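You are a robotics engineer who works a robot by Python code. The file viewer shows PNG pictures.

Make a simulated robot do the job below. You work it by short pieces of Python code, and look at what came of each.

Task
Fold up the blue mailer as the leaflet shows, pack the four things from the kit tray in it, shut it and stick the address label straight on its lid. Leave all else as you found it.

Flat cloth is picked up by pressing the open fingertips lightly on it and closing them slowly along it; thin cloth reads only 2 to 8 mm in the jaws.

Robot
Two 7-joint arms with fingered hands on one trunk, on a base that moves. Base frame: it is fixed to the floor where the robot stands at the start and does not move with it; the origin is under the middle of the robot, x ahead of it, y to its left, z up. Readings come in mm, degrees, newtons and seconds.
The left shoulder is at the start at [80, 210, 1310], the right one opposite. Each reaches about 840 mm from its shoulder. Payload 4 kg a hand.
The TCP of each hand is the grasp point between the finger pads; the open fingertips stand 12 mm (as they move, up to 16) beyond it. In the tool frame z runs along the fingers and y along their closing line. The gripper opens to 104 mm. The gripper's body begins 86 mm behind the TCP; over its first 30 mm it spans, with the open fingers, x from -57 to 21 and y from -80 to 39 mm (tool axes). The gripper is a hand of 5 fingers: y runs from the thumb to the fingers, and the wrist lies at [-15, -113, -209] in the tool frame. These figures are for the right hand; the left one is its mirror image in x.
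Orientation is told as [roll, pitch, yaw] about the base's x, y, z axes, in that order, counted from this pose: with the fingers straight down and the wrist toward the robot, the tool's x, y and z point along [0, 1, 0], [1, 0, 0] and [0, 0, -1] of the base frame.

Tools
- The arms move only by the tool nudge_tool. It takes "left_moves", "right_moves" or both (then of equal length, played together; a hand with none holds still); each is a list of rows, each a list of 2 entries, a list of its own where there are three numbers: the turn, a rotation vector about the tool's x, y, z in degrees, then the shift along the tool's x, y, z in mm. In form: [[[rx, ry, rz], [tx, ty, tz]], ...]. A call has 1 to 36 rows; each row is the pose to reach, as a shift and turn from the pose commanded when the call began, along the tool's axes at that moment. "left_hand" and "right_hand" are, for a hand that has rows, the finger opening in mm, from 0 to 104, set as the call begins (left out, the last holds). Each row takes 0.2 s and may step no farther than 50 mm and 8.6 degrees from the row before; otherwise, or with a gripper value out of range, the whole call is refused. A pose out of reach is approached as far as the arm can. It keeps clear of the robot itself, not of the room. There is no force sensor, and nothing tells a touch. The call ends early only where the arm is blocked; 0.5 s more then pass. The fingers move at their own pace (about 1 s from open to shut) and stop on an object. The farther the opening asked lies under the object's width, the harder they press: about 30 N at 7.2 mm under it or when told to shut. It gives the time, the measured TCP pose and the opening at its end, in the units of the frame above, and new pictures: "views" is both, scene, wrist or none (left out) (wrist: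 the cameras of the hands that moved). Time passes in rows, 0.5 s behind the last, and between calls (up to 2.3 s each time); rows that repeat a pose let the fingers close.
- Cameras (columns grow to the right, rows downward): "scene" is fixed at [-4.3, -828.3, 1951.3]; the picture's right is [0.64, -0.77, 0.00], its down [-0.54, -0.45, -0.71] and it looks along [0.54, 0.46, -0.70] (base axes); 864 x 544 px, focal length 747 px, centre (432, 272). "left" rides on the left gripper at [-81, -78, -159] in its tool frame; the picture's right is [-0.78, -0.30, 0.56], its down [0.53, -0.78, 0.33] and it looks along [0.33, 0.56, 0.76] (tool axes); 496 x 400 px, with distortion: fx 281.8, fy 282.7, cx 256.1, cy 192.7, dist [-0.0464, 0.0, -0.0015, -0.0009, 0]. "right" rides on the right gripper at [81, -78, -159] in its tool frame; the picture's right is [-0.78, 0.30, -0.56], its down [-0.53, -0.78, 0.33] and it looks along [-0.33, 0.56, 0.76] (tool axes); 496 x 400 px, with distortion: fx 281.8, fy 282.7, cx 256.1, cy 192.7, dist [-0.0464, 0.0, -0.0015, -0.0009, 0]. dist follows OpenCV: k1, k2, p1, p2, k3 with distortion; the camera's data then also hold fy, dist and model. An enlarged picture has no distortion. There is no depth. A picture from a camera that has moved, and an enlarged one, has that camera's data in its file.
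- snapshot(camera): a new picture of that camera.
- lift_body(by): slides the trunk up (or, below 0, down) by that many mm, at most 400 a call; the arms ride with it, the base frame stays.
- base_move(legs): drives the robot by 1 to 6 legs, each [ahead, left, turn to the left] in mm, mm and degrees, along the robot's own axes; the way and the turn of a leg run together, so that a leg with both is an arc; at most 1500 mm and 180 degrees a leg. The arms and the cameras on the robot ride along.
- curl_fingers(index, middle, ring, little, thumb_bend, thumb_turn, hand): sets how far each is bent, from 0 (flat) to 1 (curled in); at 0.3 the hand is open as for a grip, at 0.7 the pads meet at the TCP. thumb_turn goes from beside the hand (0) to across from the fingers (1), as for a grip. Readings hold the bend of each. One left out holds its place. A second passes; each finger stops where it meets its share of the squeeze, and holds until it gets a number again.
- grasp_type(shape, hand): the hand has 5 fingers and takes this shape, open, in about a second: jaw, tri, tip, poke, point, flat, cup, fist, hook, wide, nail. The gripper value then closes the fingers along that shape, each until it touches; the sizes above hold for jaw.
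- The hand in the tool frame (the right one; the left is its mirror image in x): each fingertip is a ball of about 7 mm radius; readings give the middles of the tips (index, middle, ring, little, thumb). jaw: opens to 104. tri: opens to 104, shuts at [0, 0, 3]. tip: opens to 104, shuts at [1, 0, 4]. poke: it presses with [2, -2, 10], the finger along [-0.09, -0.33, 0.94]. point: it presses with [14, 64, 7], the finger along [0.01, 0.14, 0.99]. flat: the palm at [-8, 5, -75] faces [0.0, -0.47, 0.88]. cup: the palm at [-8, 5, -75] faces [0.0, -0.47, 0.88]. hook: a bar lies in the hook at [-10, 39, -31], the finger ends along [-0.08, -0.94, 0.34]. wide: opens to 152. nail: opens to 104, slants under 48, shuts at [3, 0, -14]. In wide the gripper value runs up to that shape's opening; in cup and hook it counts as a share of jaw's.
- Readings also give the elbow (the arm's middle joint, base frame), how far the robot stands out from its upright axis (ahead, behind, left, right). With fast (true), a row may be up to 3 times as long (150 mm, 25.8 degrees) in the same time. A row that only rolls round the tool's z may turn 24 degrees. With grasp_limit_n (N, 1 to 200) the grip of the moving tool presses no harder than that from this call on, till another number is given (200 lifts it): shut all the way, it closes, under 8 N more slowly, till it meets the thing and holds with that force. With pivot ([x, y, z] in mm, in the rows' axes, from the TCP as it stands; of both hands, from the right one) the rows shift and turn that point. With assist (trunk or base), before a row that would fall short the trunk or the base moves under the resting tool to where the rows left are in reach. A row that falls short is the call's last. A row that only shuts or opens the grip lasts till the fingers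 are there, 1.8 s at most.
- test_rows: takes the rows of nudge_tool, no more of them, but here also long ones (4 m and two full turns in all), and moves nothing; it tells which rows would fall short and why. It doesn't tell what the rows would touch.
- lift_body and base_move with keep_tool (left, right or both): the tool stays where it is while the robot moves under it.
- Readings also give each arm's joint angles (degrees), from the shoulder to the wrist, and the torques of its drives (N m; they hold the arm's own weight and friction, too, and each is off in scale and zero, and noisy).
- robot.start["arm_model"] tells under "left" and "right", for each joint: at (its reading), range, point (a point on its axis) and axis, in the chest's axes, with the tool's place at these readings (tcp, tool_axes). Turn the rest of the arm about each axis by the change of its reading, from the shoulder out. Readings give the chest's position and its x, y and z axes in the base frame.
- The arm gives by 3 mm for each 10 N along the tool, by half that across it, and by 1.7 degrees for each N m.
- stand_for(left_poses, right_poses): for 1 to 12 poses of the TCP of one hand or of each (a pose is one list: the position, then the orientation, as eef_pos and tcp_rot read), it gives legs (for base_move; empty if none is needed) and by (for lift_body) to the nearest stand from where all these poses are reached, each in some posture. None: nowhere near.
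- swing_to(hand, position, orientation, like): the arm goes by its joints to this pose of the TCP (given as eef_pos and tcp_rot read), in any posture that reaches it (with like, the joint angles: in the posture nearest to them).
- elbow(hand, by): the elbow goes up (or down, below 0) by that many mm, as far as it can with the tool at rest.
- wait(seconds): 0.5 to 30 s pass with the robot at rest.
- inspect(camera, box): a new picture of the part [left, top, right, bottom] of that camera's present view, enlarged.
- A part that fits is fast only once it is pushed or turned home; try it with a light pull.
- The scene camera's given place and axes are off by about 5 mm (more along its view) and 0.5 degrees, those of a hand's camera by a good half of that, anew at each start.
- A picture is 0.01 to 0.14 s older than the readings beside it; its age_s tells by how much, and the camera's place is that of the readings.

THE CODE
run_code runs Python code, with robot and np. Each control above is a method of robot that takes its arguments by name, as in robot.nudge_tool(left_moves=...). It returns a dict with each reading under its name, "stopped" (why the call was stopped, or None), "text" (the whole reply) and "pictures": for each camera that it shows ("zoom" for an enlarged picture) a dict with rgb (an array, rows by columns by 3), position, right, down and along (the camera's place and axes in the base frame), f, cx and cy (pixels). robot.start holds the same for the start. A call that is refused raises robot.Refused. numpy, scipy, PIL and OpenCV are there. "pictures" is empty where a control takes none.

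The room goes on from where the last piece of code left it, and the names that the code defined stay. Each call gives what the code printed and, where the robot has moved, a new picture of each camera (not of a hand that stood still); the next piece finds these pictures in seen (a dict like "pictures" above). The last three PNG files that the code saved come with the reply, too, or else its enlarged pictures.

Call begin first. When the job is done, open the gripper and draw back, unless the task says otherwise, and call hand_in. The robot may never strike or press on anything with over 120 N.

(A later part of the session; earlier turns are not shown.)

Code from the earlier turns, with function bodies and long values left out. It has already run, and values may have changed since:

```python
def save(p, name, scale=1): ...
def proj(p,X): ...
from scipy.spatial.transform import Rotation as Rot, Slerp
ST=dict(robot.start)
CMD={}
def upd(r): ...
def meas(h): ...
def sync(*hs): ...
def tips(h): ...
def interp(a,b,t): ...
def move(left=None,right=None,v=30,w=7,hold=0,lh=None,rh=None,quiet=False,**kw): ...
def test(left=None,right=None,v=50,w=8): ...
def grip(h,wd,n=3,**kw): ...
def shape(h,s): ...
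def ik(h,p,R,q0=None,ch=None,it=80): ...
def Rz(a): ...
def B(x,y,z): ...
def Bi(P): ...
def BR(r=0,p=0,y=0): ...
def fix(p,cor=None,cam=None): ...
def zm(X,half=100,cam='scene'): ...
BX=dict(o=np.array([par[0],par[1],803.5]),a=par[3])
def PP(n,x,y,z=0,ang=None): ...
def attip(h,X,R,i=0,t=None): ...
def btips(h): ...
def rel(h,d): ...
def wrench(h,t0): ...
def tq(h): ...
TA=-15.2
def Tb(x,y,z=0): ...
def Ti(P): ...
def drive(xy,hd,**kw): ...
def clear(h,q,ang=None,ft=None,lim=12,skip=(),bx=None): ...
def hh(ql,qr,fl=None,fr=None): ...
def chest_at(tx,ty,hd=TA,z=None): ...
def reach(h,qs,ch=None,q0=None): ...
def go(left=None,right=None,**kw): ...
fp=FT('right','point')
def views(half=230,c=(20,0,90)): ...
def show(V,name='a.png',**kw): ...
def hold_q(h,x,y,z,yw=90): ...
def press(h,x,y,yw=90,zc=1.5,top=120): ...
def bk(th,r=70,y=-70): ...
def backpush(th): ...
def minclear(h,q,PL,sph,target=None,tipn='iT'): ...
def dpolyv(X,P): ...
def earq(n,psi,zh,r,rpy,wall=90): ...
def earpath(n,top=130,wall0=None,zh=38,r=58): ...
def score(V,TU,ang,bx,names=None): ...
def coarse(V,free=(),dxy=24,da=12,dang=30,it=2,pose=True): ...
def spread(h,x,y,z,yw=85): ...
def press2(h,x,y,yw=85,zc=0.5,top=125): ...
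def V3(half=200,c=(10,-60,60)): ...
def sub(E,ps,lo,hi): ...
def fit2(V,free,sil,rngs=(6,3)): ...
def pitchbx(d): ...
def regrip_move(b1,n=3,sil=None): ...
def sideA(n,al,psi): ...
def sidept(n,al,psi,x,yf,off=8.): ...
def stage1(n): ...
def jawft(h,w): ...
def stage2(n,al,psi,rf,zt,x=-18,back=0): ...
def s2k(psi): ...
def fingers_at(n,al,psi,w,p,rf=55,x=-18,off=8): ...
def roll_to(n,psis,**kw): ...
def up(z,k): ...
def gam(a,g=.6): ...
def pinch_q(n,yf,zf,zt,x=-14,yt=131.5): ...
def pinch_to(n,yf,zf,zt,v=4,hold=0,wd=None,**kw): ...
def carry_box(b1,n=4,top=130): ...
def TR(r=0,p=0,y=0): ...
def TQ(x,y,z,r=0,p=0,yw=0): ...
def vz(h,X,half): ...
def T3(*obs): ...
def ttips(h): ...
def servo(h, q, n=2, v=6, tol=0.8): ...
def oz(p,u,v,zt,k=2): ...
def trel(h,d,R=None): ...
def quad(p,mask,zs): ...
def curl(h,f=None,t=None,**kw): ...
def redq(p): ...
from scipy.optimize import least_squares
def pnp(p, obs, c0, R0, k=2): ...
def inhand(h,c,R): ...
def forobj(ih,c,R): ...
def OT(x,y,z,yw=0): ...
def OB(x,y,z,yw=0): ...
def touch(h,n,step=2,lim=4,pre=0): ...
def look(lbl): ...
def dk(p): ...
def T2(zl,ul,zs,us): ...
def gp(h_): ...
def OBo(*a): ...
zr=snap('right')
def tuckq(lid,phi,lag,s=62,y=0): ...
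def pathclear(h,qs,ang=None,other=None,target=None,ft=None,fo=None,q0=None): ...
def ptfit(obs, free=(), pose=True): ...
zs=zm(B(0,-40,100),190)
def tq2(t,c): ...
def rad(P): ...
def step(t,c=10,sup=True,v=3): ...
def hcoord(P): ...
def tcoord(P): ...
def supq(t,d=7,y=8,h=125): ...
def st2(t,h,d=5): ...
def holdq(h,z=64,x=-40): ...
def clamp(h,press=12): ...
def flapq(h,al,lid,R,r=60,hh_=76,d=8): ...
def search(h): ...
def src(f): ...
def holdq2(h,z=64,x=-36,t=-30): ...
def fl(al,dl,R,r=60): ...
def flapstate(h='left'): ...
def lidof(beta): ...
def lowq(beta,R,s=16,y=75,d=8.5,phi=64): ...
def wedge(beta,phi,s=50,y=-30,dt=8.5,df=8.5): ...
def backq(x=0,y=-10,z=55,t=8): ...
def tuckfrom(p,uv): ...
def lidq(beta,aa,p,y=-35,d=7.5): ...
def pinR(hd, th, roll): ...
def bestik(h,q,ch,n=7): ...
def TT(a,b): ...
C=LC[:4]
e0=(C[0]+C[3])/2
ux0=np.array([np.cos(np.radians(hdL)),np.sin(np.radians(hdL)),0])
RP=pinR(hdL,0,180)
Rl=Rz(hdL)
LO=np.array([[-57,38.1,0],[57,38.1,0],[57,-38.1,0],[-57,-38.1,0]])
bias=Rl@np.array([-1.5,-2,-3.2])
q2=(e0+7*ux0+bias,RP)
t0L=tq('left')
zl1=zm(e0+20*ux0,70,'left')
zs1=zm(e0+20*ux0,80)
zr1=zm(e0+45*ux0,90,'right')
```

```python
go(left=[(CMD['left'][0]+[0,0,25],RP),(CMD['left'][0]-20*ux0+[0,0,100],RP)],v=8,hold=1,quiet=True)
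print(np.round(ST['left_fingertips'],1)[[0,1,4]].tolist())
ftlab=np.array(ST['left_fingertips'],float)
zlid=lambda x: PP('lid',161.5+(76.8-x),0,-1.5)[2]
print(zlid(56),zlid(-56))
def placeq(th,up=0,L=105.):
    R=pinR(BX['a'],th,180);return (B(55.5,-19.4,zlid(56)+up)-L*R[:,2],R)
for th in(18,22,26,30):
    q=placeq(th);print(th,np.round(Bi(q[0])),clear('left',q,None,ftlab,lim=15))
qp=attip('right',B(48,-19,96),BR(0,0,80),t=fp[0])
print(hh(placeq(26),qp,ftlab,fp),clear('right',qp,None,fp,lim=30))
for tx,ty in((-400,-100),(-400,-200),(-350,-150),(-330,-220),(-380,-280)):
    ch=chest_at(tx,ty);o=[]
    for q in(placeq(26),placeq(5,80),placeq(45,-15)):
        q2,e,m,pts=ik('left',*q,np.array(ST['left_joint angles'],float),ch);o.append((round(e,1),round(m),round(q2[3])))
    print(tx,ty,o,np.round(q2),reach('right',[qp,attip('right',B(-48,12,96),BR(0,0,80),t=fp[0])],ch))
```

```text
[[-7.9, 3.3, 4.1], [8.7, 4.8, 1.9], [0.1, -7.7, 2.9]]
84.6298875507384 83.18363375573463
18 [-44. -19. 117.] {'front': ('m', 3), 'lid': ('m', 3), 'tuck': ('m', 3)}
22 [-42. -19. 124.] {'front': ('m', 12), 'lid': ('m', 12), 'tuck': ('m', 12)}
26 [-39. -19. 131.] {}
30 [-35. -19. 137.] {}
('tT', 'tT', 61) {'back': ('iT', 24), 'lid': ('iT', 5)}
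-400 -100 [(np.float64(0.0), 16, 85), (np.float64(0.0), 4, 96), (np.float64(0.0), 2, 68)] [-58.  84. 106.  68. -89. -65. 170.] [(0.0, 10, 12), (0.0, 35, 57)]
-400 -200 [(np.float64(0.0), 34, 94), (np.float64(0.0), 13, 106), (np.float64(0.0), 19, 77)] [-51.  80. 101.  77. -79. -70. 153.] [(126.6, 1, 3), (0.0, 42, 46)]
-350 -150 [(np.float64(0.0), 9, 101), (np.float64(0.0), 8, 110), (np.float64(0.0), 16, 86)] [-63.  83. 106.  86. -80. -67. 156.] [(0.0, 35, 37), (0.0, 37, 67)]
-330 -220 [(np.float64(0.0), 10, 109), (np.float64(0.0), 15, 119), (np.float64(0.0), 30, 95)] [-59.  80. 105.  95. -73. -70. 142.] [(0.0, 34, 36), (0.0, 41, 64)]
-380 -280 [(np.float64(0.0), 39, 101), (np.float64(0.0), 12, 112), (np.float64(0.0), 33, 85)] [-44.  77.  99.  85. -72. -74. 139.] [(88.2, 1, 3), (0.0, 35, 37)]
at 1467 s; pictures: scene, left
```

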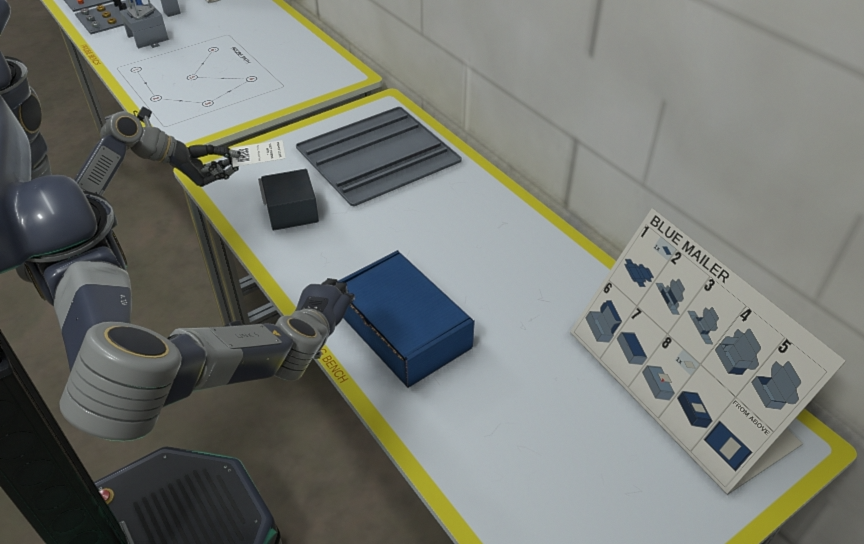

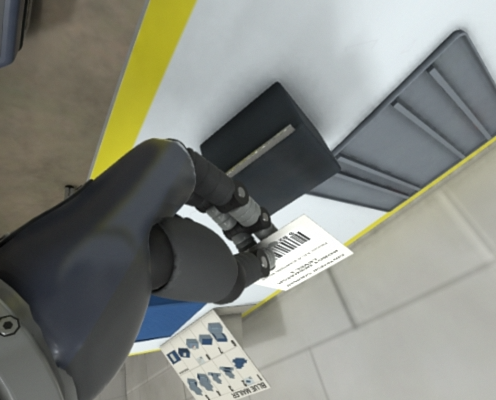

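```python
def equiv(q,tx,ty,hd=TA,dz=0):
    x,y,h=ST['robot x, y, heading'];o=Tb(tx,ty);R=Rz(h-hd)
    p=R@(q[0]-np.array([o[0],o[1],0]))+np.array([x,y,-dz]);return (p,R@q[1])
def cont(h,qs,n=10):
    q=np.array(ST[h+'_joint angles'],float);cur=CMD[h];o=[]
    for tq_ in qs:
        mm=99;ee=0
        for t in np.linspace(0,1,n+1)[1:]:
            P=interp(cur,tq_,t);q,e,m,pts=ik(h,P[0],P[1],q,None,it=16);mm=min(mm,m);ee=max(ee,e)
        o.append((round(float(ee)),round(float(mm))));cur=tq_
    return o,np.round(q).astype(int).tolist()
print(np.round(ST['left_joint angles']))
for tx,ty,dh in((-350,-200,0),(-380,-280,0),(-350,-280,10),(-330,-330,20),(-380,-200,0),(-400,-150,-10)):
    for dz in(0,70):
        qs=[equiv(q,tx,ty,TA+dh,dz) for q in(placeq(10,50),placeq(24),placeq(30,-5))]
        ch=chest_at(tx,ty,TA+dh,z=ST['chest position'][2]+dz)
        print(tx,ty,dh,dz,cont('left',qs),test(left=qs)[:110].split('\n')[0],reach('right',[attip('right',B(48,-19,96),BR(0,-10,65),t=fp[0])],ch))
```

```text
[ 53.  -4. -14. 110.  43. -76. 123.]
-350 -200 0 0 ([(0, 15), (0, 10), (0, 4)], [103, -52, -85, 103, -42, -73, 155]) every row is in reach [(0.0, 50, 52)]
-350 -200 0 70 ([(0, 18), (0, 10), (0, 5)], [102, -47, -77, 94, -37, -62, 156]) every row is in reach [(0.0, 36, 38)]
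-380 -280 0 0 ([(0, 6), (64, 1), (115, 1)], [106, -47, -90, 102, -34, -79, 145]) left hand would fall short: row 2, 3 (row 2: joint 1 at its end (1 is at the shoulder); short by 11.0 mm and 6 [(0.0, 25, 27)]
-380 -280 0 70 ([(0, 14), (28, 1), (95, 1)], [106, -34, -90, 93, -24, -71, 153]) left hand would fall short: row 3 (row 3: joint 1 at its end (1 is at the shoulder); short by 6.0 mm and 7.0 d [(46.0, 1, 3)]
-350 -280 10 0 ([(0, 9), (0, 2), (42, 1)], [106, -51, -90, 98, -38, -76, 145]) left hand would fall short: row 3 (row 3: joint 1 at its end (1 is at the shoulder); short by 5.0 mm and 3.0 d [(0.0, 53, 55)]
-350 -280 10 70 ([(0, 17), (0, 5), (28, 1)], [106, -39, -90, 89, -28, -69, 152]) every row is in reach [(0.0, 39, 41)]
-330 -330 20 0 ([(12, 1), (0, 13), (0, 36)], [-66, 71, 104, 93, -50, -64, 124]) every row is in reach [(0.0, 57, 64)]
-330 -330 20 70 ([(0, 7), (0, 2), (47, 1)], [106, -44, -90, 85, -30, -68, 142]) left hand would fall short: row 3 (row 3: joint 1 at its end (1 is at the shoulder); short by 6.0 mm and 4.0 d [(0.0, 50, 52)]
-380 -200 0 0 ([(0, 11), (0, 4), (32, 1)], [106, -52, -90, 97, -43, -73, 156]) every row is in reach [(0.0, 39, 41)]
-380 -200 0 70 ([(0, 16), (0, 4), (20, 1)], [106, -41, -90, 88, -34, -66, 164]) every row is in reach [(0.0, 22, 24)]
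-400 -150 -10 0 ([(0, 11), (0, 1), (56, 1)], [106, -51, -90, 98, -44, -73, 163]) left hand would fall short: row 3 (row 3: joint 1 at its end (1 is at the shoulder); short by 6.0 mm and 4.0 d [(0.0, 13, 15)]
-400 -150 -10 70 ([(0, 11), (0, 2), (42, 1)], [106, -39, -89, 90, -36, -67, 171]) left hand would fall short: row 3 (row 3: joint 1, 7 at its end (1 is at the shoulder); short by 4.0 mm and 3. [(45.9, 1, 3)]
at 1467 s; pictures: scene
```

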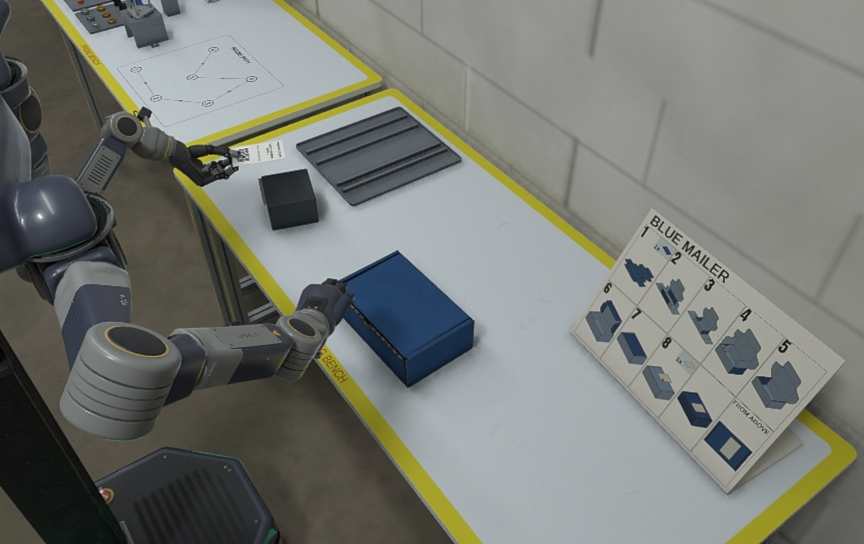

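```python
res=[]
for tx in(-250,-300):
  for ty in(-200,-280,-360,-430):
    for dh in(0,12):
      for dz in(0,80):
        qs=[equiv(q,tx,ty,TA+dh,dz) for q in(placeq(10,50),placeq(24),placeq(30,-5))]
        ch=chest_at(tx,ty,TA+dh,z=ST['chest position'][2]+dz)
        c,qe=cont('left',qs,6);rr=max((reach('right',[attip('right',B(x,y,96),BR(0,p,yw),t=fp[0]) for x,y in((48,-19),)],ch)[0][1],p,yw) for p,yw in((-10,65),(-20,50)))
        if max(x[0] for x in c)<2: res.append((min(x[1] for x in c),tx,ty,dh,dz,qe,rr))
for r in sorted(res,reverse=True)[:16]: print(r)
```

```text
(28, -250, -360, 0, 80, [78, -21, -44, 110, -1, -76, 144], (44, -20, 50))
(28, -250, -430, 0, 80, [59, -7, -21, 105, 11, -80, 144], (21, -20, 50))
(22, -250, -280, 12, 80, [85, -43, -63, 105, -24, -65, 141], (70, -20, 50))
(22, -250, -280, 0, 80, [84, -40, -51, 112, -16, -66, 141], (60, -20, 50))
(19, -250, -360, 0, 0, [82, -13, -55, 122, 0, -94, 153], (61, -20, 50))
(19, -250, -430, 0, 0, [53, 0, -17, 116, 12, -96, 150], (43, -20, 50))
(19, -300, -430, 0, 80, [50, 2, -21, 98, 11, -79, 153], (1, -10, 65))
(18, -250, -280, 12, 0, [89, -46, -75, 116, -31, -79, 143], (59, -20, 50))
(18, -250, -280, 0, 0, [89, -41, -64, 124, -23, -82, 143], (69, -20, 50))
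(18, -250, -360, 12, 80, [89, -23, -68, 104, -8, -76, 145], (57, -20, 50))
(18, -250, -430, 12, 80, [54, 0, -38, 100, 10, -79, 154], (40, -20, 50))
(15, -300, -430, 0, 0, [38, 8, -9, 108, 11, -95, 157], (30, -20, 50))
(14, -300, -360, 0, 80, [86, -9, -63, 103, 1, -77, 158], (31, -20, 50))
(13, -250, -430, 12, 0, [37, 7, -23, 110, 12, -95, 159], (57, -20, 50))
(13, -300, -200, 0, 80, [91, -51, -64, 102, -34, -58, 151], (60, -20, 50))
(12, -300, -200, 12, 80, [90, -53, -71, 93, -40, -56, 153], (70, -20, 50))
at 1467 s; pictures: none, as the robot has not moved
```

```python
r=upd(robot.lift_body(by=80));sync();print(r.get('stopped'),ST['chest position'],Ti(meas('left')[0]),Ti(meas('right')[0]))
drive(Tb(-250,-330)[:2],TA)
print(np.round(ST['left_fingertips'],1)[[0,1,4]].tolist(),Bi(meas('left')[0]),Bi(meas('right')[0]))
qs=[placeq(10,100),placeq(22,40),placeq(24)]
print(cont('left',qs),test(left=qs)[:100])
```

```text
None [215.4, 188.9, 1369.2] [ 78.3 453.6 255.5] [ -18.6 -110.5  290.1]
robot [231.9, -297.0, -15.8] [-254.5 -314.7]
[[-7.9, 3.3, 4.1], [8.7, 4.8, 1.9], [0.1, -7.7, 2.9]] [ 45.1  18.3 254.9] [ -79.5 -540.3  289.3]
([(0, 23), (0, 24), (0, 28)], [79, -34, -40, 112, -1, -63, 136]) every row is in reach
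left fingertips at the last pose, as now bent (base frame): [[687.0, -147.0, 9
at 1472 s; pictures: scene, right, left
```

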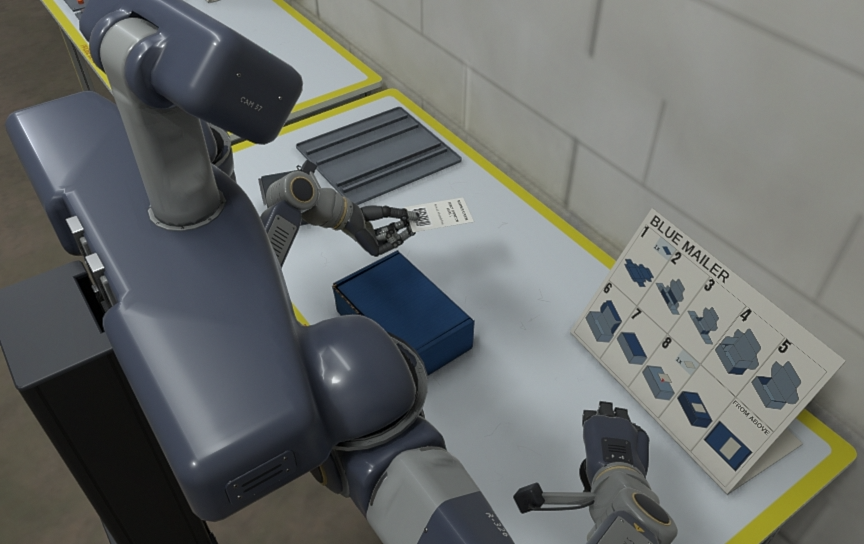

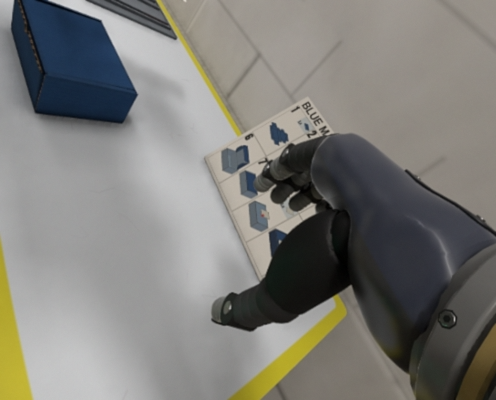

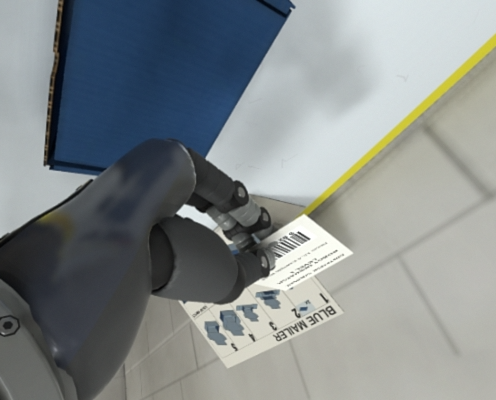

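```python
go(left=[placeq(10,100),placeq(24,30)],v=15,w=4,hold=1)
shape('right','point')
RR=BR(0,-15,60)
qv=attip('right',B(50,-130,140),RR,t=fp[0])
print(pathclear('right',[qv],other=CMD['left'],ft=fp,fo=ftlab),reach('right',qv))
go(right=qv,v=30,hold=2)
def lviews():
    global zs,zr,zl
    zs=zm(B(0,0,90),135);zr=zm(B(0,-10,100),125,'right');zl=zm(B(20,0,100),110,'left')
    save(zs,'a.png',1.5);save(zr,'b.png',2);save(zl,'c.png',2)
lviews()
```

```text
left at [ 682.5 -154.2  960.2] err [-0.9  0.9 -0.6] rot err 0.4 grip 0.1 q [ 78. -34. -42. 118.  -3. -68. 138.]
[(48, 'soR', 'iT', 122)] [(0.0, 63, 73)]
right at [ 717.  -337.9  928.1] err [ 1.6 -2.   0.6] rot err 0.2 grip 95.8 q [  15.   68. -121.   74.   16.   -7.   62.]
at 1481 s; pictures: scene, right, left, a.png, b.png, c.png
```

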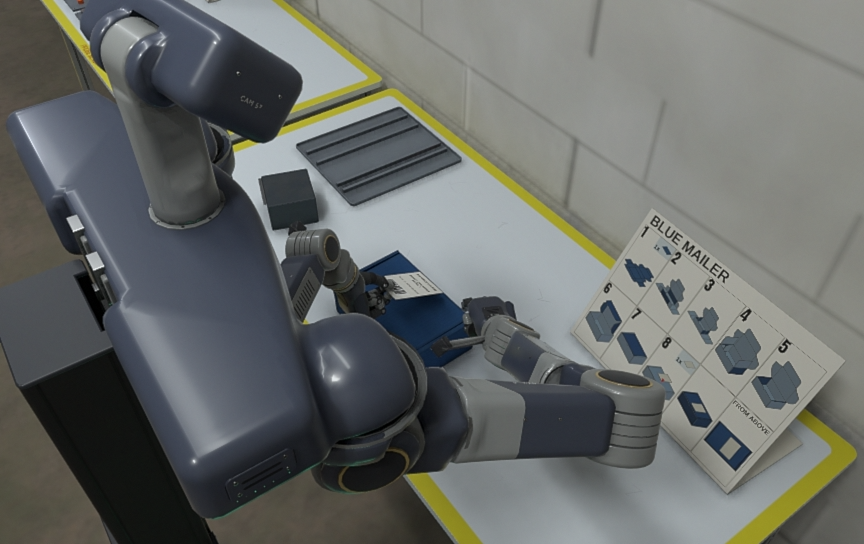

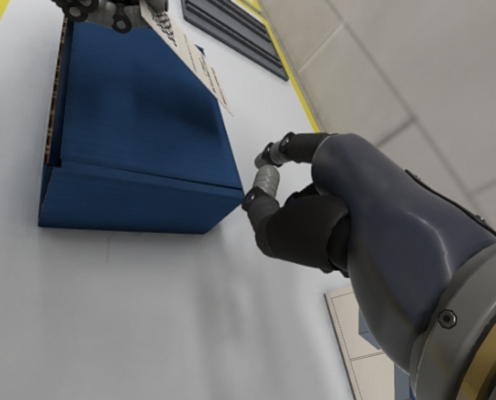

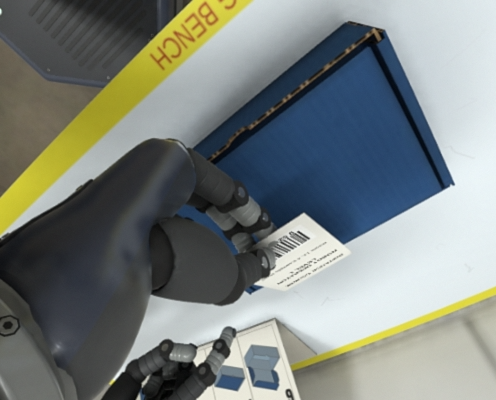

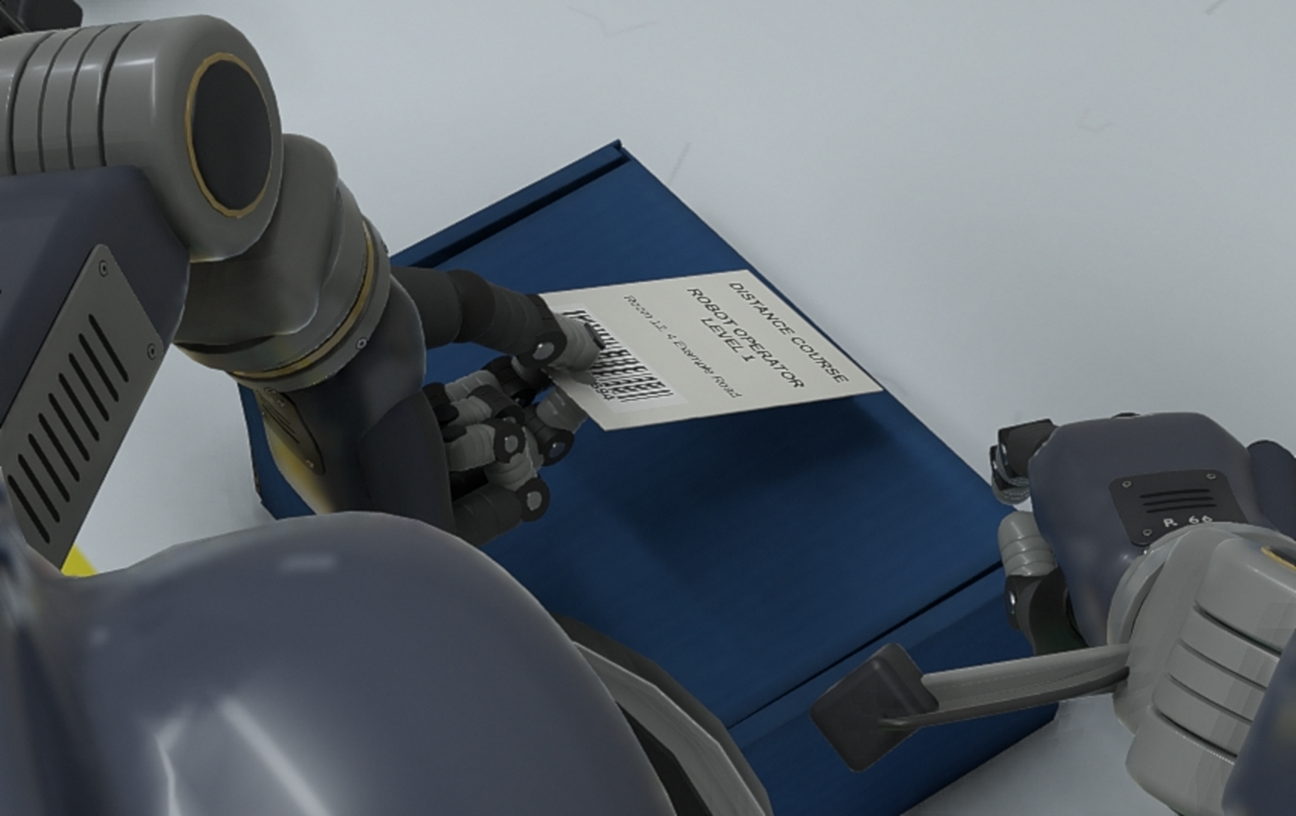

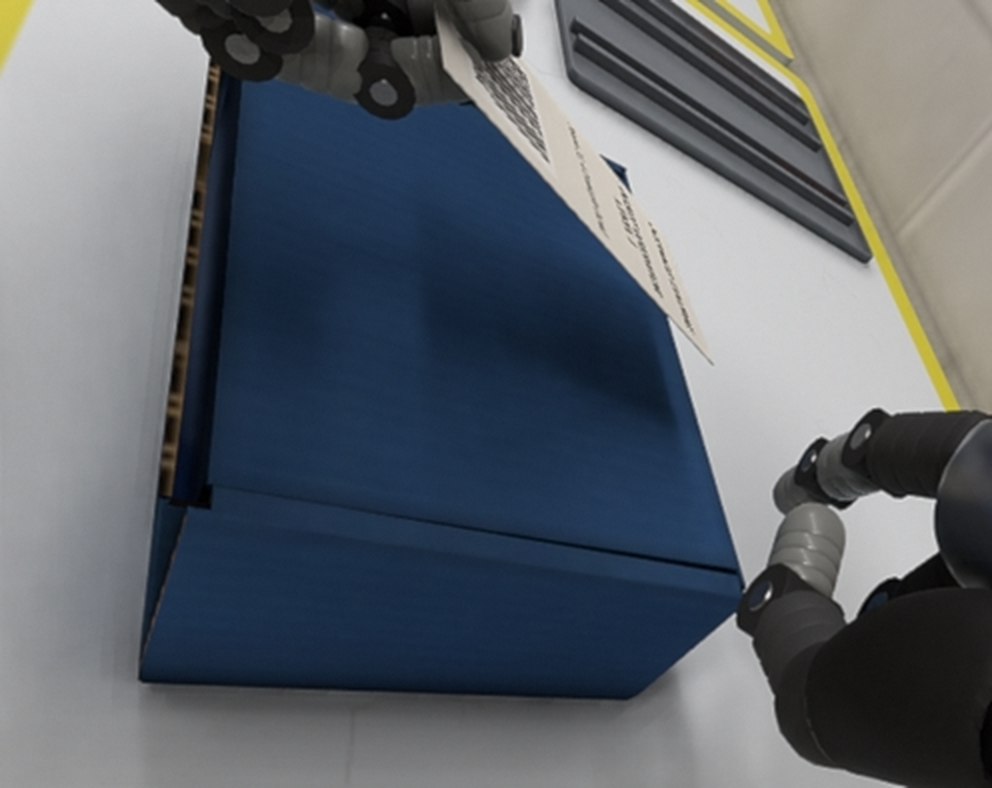

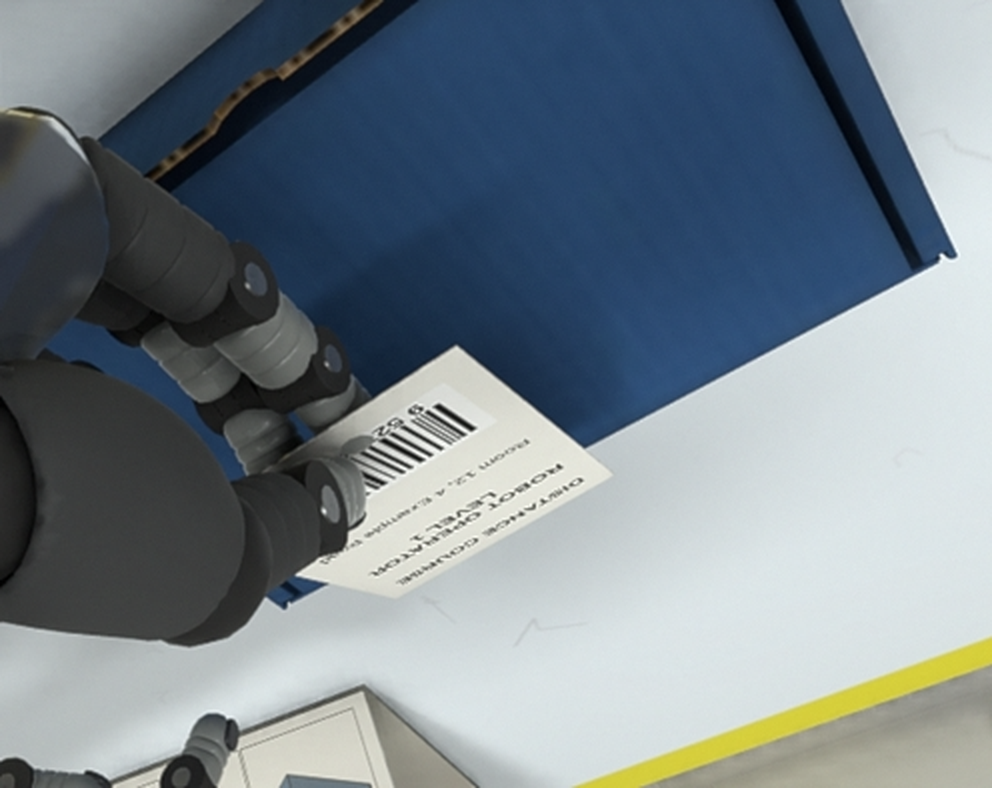

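```python
BF={'BLo':(80,123.5,86),'BRo':(80,-123.5,86),'lBL':(78.3,112,84.5),'lBR':(78.3,-112,84.5),'lFR':(-77,-112,83),'lFL':(-77,112,83),'bFR':(-80,-123.5,-1),'bBR':(80,-123.5,-1)}
def labfit(obs,c0,R0):
    # obs: list of (pic,k,{name:(u,v)}); names L0..L3 or box features. result in box coordinates
    Q=[fix(o[0]) for o in obs];n=len(obs)
    def f(x):
        R=Rot.from_rotvec(x[3:6]/57.3).as_matrix()@R0;r=[]
        for i,(q,o) in enumerate(zip(Q,obs)):
            d=x[7+3*i:10+3*i]
            for nm,uv in o[2].items():
                P=c0+x[:3]+R@LO[int(nm[1])] if nm[0]=='L' else np.array(BF[nm],float)
                X=BX['o']+Rz(BX['a']+x[6])@(P+d)
                r+=list((proj(q,X)[0]-(np.array(uv)-(o[1]-1)/2)/o[1])*((X-q['position'])@q['along'])/q['f'])
        return np.r_[r,x[:6]*.01,x[6]*.5,x[7:]*.15]
    s=least_squares(f,np.zeros(7+3*n),loss='soft_l1');x=s.x;R=Rot.from_rotvec(x[3:6]/57.3).as_matrix()@R0;c=c0+x[:3]
    print('res',np.round(s.fun[:-(7+3*n)],1),'\ncam offs',np.round(x[7:].reshape(-1,3),1).tolist(),'box da %.2f'%x[6])
    Cn=c+LO@R.T;print(np.round(Cn,1));e=Cn[1]-Cn[2];l=(Cn[1]+Cn[2]-Cn[0]-Cn[3])/2
    print('far edge: skew %.2f roll %.2f mid'%(np.degrees(np.arctan2(-e[0],e[1])),np.degrees(np.arctan2(e[2],e[1]))),np.round((Cn[1]+Cn[2])/2,1),'long axis: yaw %.2f tilt %.1f'%(np.degrees(np.arctan2(l[1],l[0])),np.degrees(np.arcsin(-l[2]/114))))
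    return c,R,x
R0_=Rot.from_euler('y',24,degrees=True).as_matrix()
cL,RLb,xx=labfit([(zs,1.5,{'L1':(747,269),'L2':(884,390),'L3':(605,431),'BLo':(619,140),'lBL':(634,158),'bBR':(1055,720)}),
 (zr,2,{'L2':(713,364),'L3':(442,65),'lFR':(211,484),'lBR':(738,568),'bFR':(140,681),'bBR':(630,699),'BLo':(627,165)}),
 (zl,2,{'L0':(456,345),'L1':(613,474),'L2':(397,599),'lBL':(912,268),'BLo':(957,257),'BRo':(283,609)})],np.array([3,-19,138.]),R0_)
```

```text
res [-0.2 -0.1 -0.   0.   0.2 -0.1 -0.2 -0.9 -0.1  0.7  0.4  0.3  0.4  0.   0.1  0.1 -0.  -1.6  0.2 -0.7  0.   0.8 -0.5  0.3 -0.1  0.4  0.  -0.2  0.5 -0.1 -1.1
 -0.2 -0.2  0.7  0.1 -0.4  0.5  0.3] 
cam offs [[1.3, 1.1, -2.4], [0.5, -0.9, -1.4], [-2.0, 0.1, -3.1]] box da 0.18
[[-49.2  21.3 163.7]
 [ 55.7  15.6 119.4]
 [ 53.8 -60.4 124.8]
 [-51.  -54.7 169.1]]
far edge: skew -1.39 roll -4.08 mid [ 54.8 -22.4 122.1] long axis: yaw -3.11 tilt 22.9
at 1481 s; pictures: none, as the robot has not moved
```

```python
def labmove(c,R,th,up,fx=56.5,fy=-19.4):
    Rt=Rot.from_euler('y',th,degrees=True).as_matrix();ct=np.array([fx,fy,84.6+up])-57*Rt[:,0]
    Rb=Rz(BX['a']);D=Rb@Rt@R.T@Rb.T;m=meas('left')
    return (B(*ct)+D@(m[0]-B(*c)),D@m[1]),ct,Rt
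q,ct,Rt=labmove(cL,RLb,23,9)
print(clear('left',q,None,ftlab,lim=30),clear('left',(q[0]-[0,0,9],q[1]),None,ftlab,lim=30))
go(left=q,v=5,w=2,hold=1);print(servo('left',q,n=2,v=2))
qv=attip('right',B(48,-85,135),RR,t=fp[0]);go(right=qv,v=15,hold=2,quiet=True)
lviews()
```

```text
{'front': ('m', 18), 'lid': ('m', 18), 'tuck': ('m', 18)} {'front': ('m', 9), 'lid': ('m', 9), 'tuck': ('m', 9)}
left at [ 682.7 -154.8  932.5] err [-0.8  0.6  0. ] rot err 0.3 grip 0.1 q [ 76. -37. -40. 113.  -7. -58. 139.]
[-0.3  0.4 -0.3]
at 1484 s; pictures: scene, right, left, a.png, b.png, c.png
```

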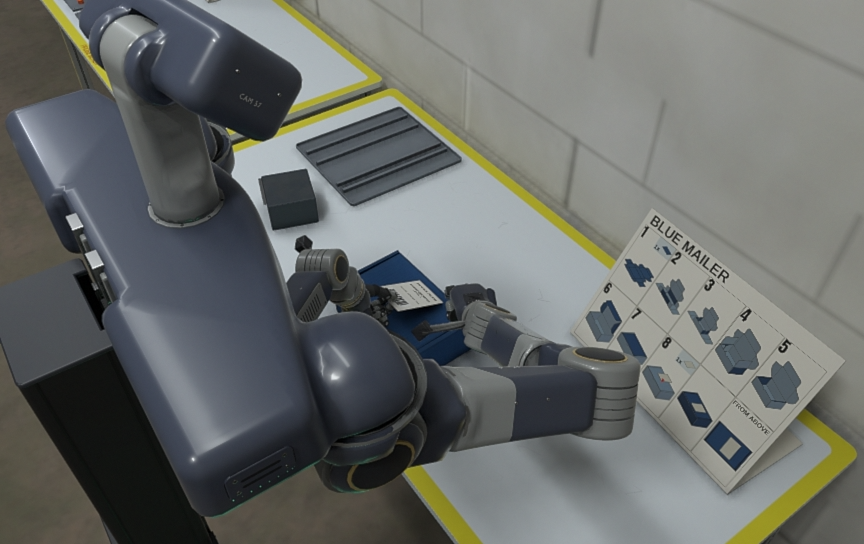

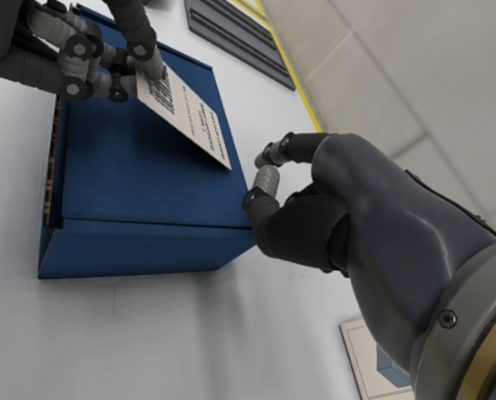

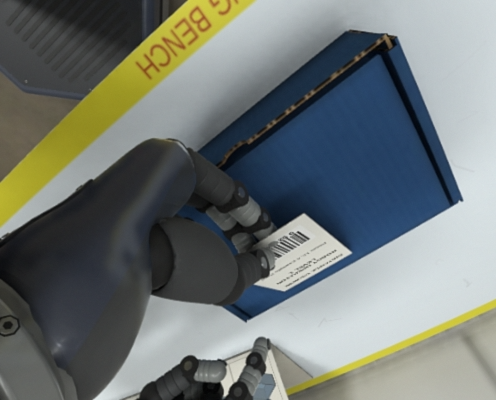

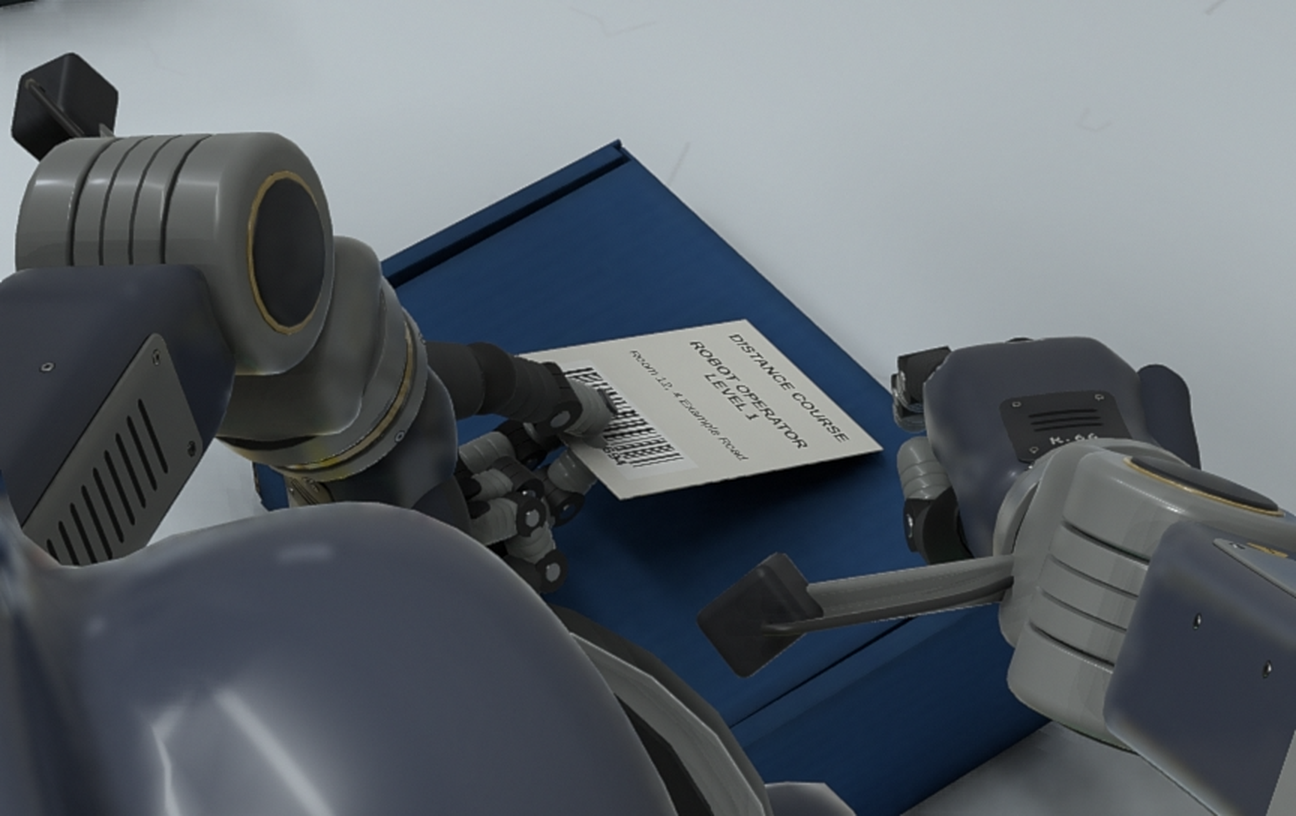

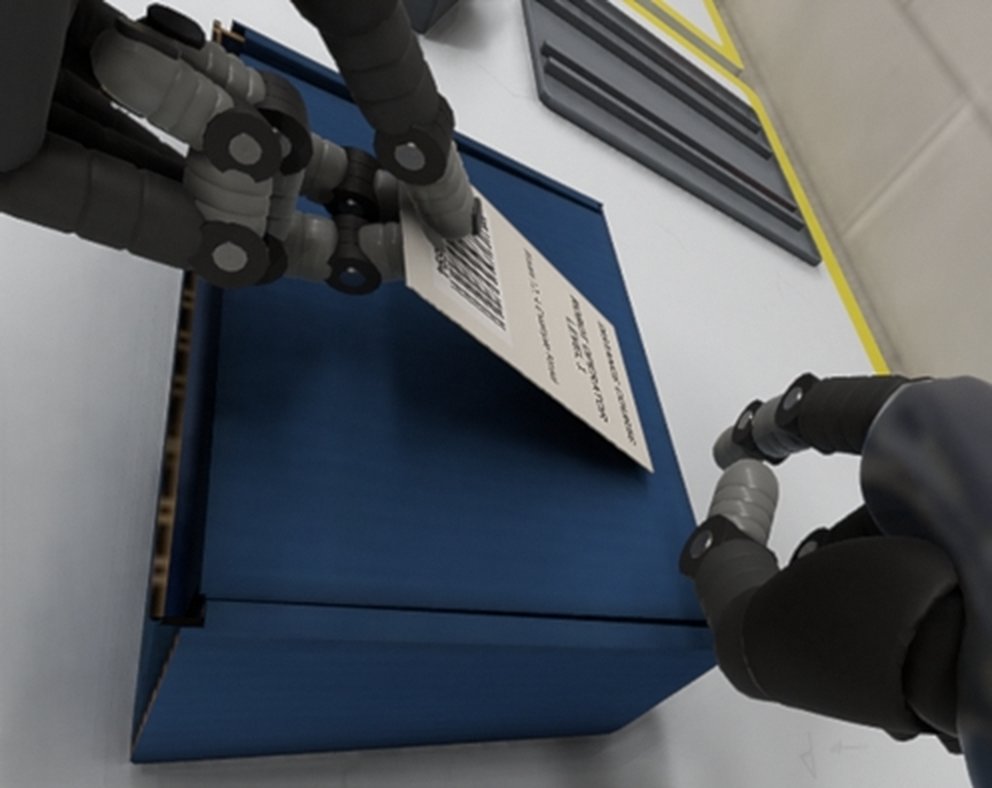

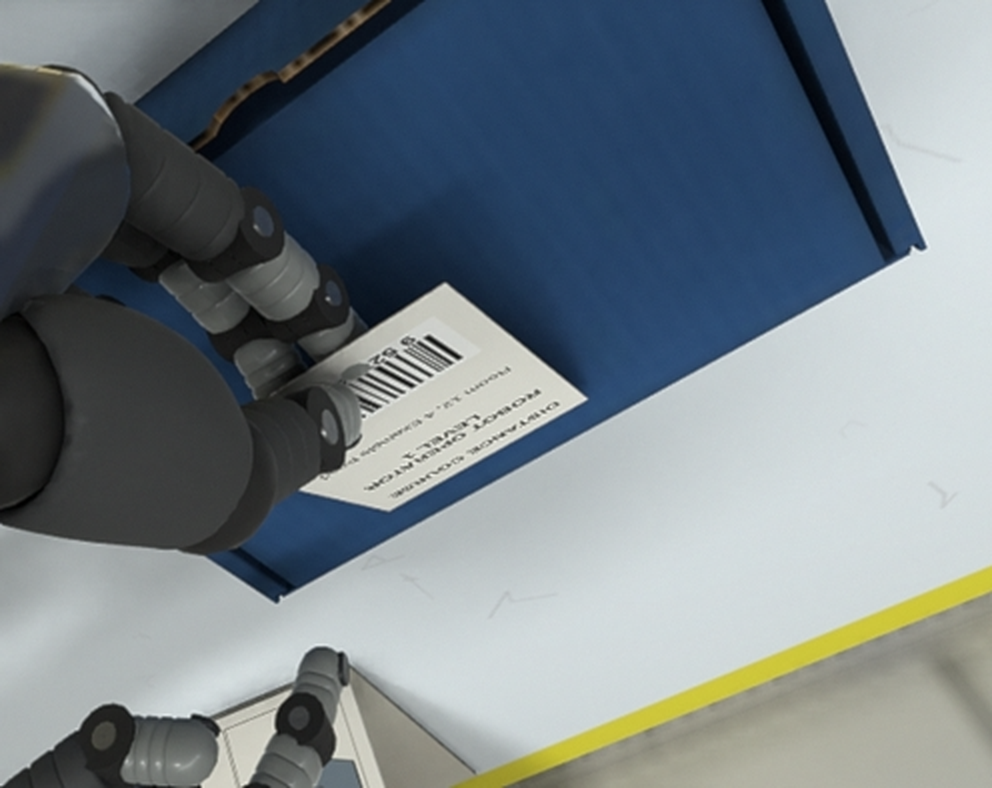

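```python
cL,RLb,xx=labfit([(zs,1.5,{'L1':(745,319),'L2':(883,450),'L3':(620,499),'BLo':(619,140),'lBL':(634,158)}),
 (zr,2,{'L2':(654,472),'L3':(406,285),'L1':(605,311),'lFR':(204,595),'bFR':(132,761),'bBR':(612,733),'BLo':(602,204)}),
 (zl,2,{'L0':(445,281),'L1':(589,400),'L2':(388,512),'lBL':(886,262),'BLo':(928,249),'BRo':(277,603),'lBR':(295,590)})],ct,Rt)
```

```text
res [-0.7 -0.2  0.1 -0.4  0.1  0.3  0.1 -0.6  0.3  1.1 -0.7 -0.5 -0.1 -0.3  2.5  5.4  0.2 -1.1  0.1  1.3 -1.2  0.1  0.2 -0.5 -0.3  0.3  0.2 -0.5 -0.1  0.1 -0.3
  0.2  0.1 -0.3 -0.2  1.4  0.8 -0.7] 
cam offs [[0.0, -1.5, -0.2], [1.0, 0.5, -3.5], [-3.0, 0.2, -1.0]] box da 0.22
[[-48.6  19.5 138.6]
 [ 56.   19.3  93.3]
 [ 55.9 -56.9  93.5]
 [-48.7 -56.7 138.8]]
far edge: skew -0.08 roll -0.14 mid [ 55.9 -18.8  93.4] long axis: yaw -0.14 tilt 23.4
at 1484 s; pictures: none, as the robot has not moved
```

```python
qt=attip('right',B(50,-80,101),RR,t=fp[0]);go(right=qt,v=8,hold=1,quiet=True);print(btips('right')[0],clear('right',meas('right'),lim=25))
move(right=rel('right',[0,0,-3]),v=1.5,quiet=True);t0R=tq('right')
for i in range(9):
    move(right=rel('right',[0,0,-1.5]),v=1.5,quiet=True);w_=wrench('right',t0R);print(np.round(w_,1),np.round(btips('right')[0],1),'cmd %.1f'%Bi(CMD['right'][0]+CMD['right'][1]@fp[0])[2])
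    if w_[2]>5: break
```

```text
[ 52.7 -77.8 101.4] {'back': ('iT', 22), 'lid': ('iT', 10), 'lfR': ('t', 24), 'soR': ('t', 21), 'stR': ('t', 21), 'siR': ('t', 22)}
[-0.2 -0.8  0.3] [ 51.8 -78.2  97.6] cmd 96.5
[-0.2 -0.5  0.5] [ 50.2 -78.7  97.4] cmd 95.0
[ 0.8 -0.1 -0.6] [ 49.5 -80.4  93.3] cmd 93.5
[ 0.1 -0.4 -0.2] [ 50.7 -78.6  91.6] cmd 92.0
[ 0.1 -0.6  0.5] [ 49.4 -78.3  90.8] cmd 90.5
[ 0.6  0.5 -0.2] [ 48.8 -78.2  90.3] cmd 89.0
[ 2.   2.1 -1.8] [ 48.8 -79.2  87.4] cmd 87.5
[ 1.1  0.7 -0.2] [ 50.4 -79.8  88.2] cmd 86.0
[-0.8 -2.1  2.4] [ 48.8 -80.9  88. ] cmd 84.5
at 1491 s; pictures: scene, right
```

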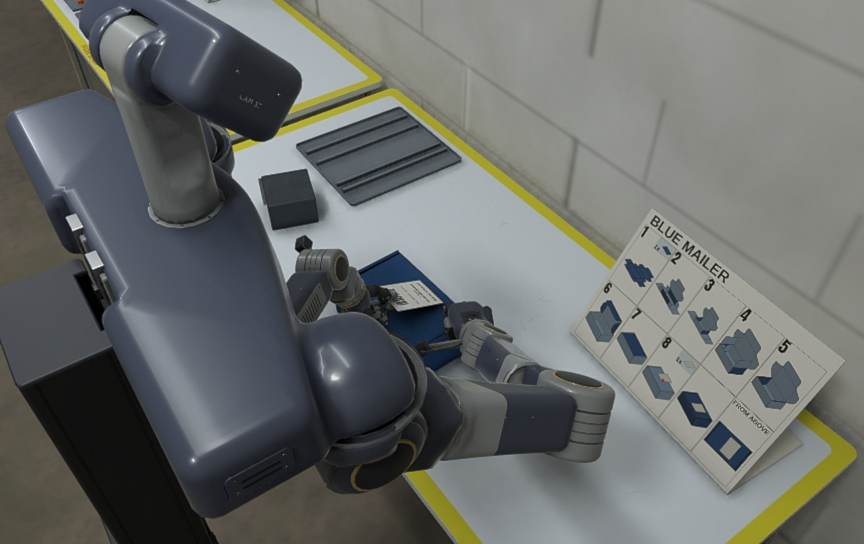

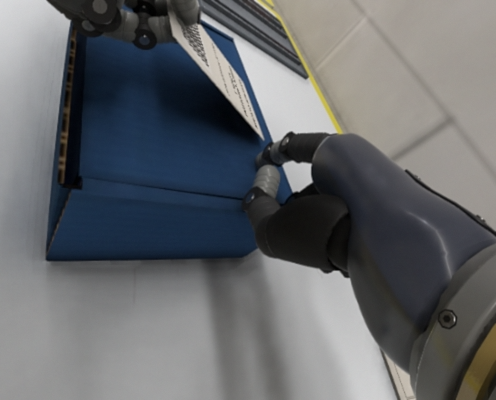

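```python
def rtip(x,y,z,R=None): return attip('right',B(x,y,z),RR if R is None else R,t=fp[0])
go(right=rtip(50,-80,110),v=6,quiet=True)
print(hh(rel('left',[0,0,-8]),rtip(51,-19,89),ftlab,fp),reach('right',rtip(51,-19,89)))
go(right=rtip(51,-19,112),v=10,quiet=True)
move(left=rel('left',[0.4,-0.4,-8]),v=1.5,hold=1,quiet=True)
go(right=rtip(51,-19,98),v=4,quiet=True);go(right=rtip(51,-19,94),v=1.5,quiet=True);t0R=tq('right');print(btips('right')[0])
for z in(92,90.5,89):
    move(right=rtip(51,-19,z),v=1.5,quiet=True);print(z,np.round(wrench('right',t0R),1),np.round(btips('right')[0],1))
lviews()
```

```text
('palm', 'cam', 33) [(0.0, 46, 48)]
[ 50.5 -18.7  92.1]
92 [-2.5 -3.9  3.2] [ 51.3 -16.9  92.2]
90.5 [0.6 0.4 0.1] [ 52.1 -17.8  90. ]
89 [-0.1 -0.8  2.4] [ 51.2 -16.6  91.1]
at 1501 s; pictures: scene, right, left, a.png, b.png, c.png
```

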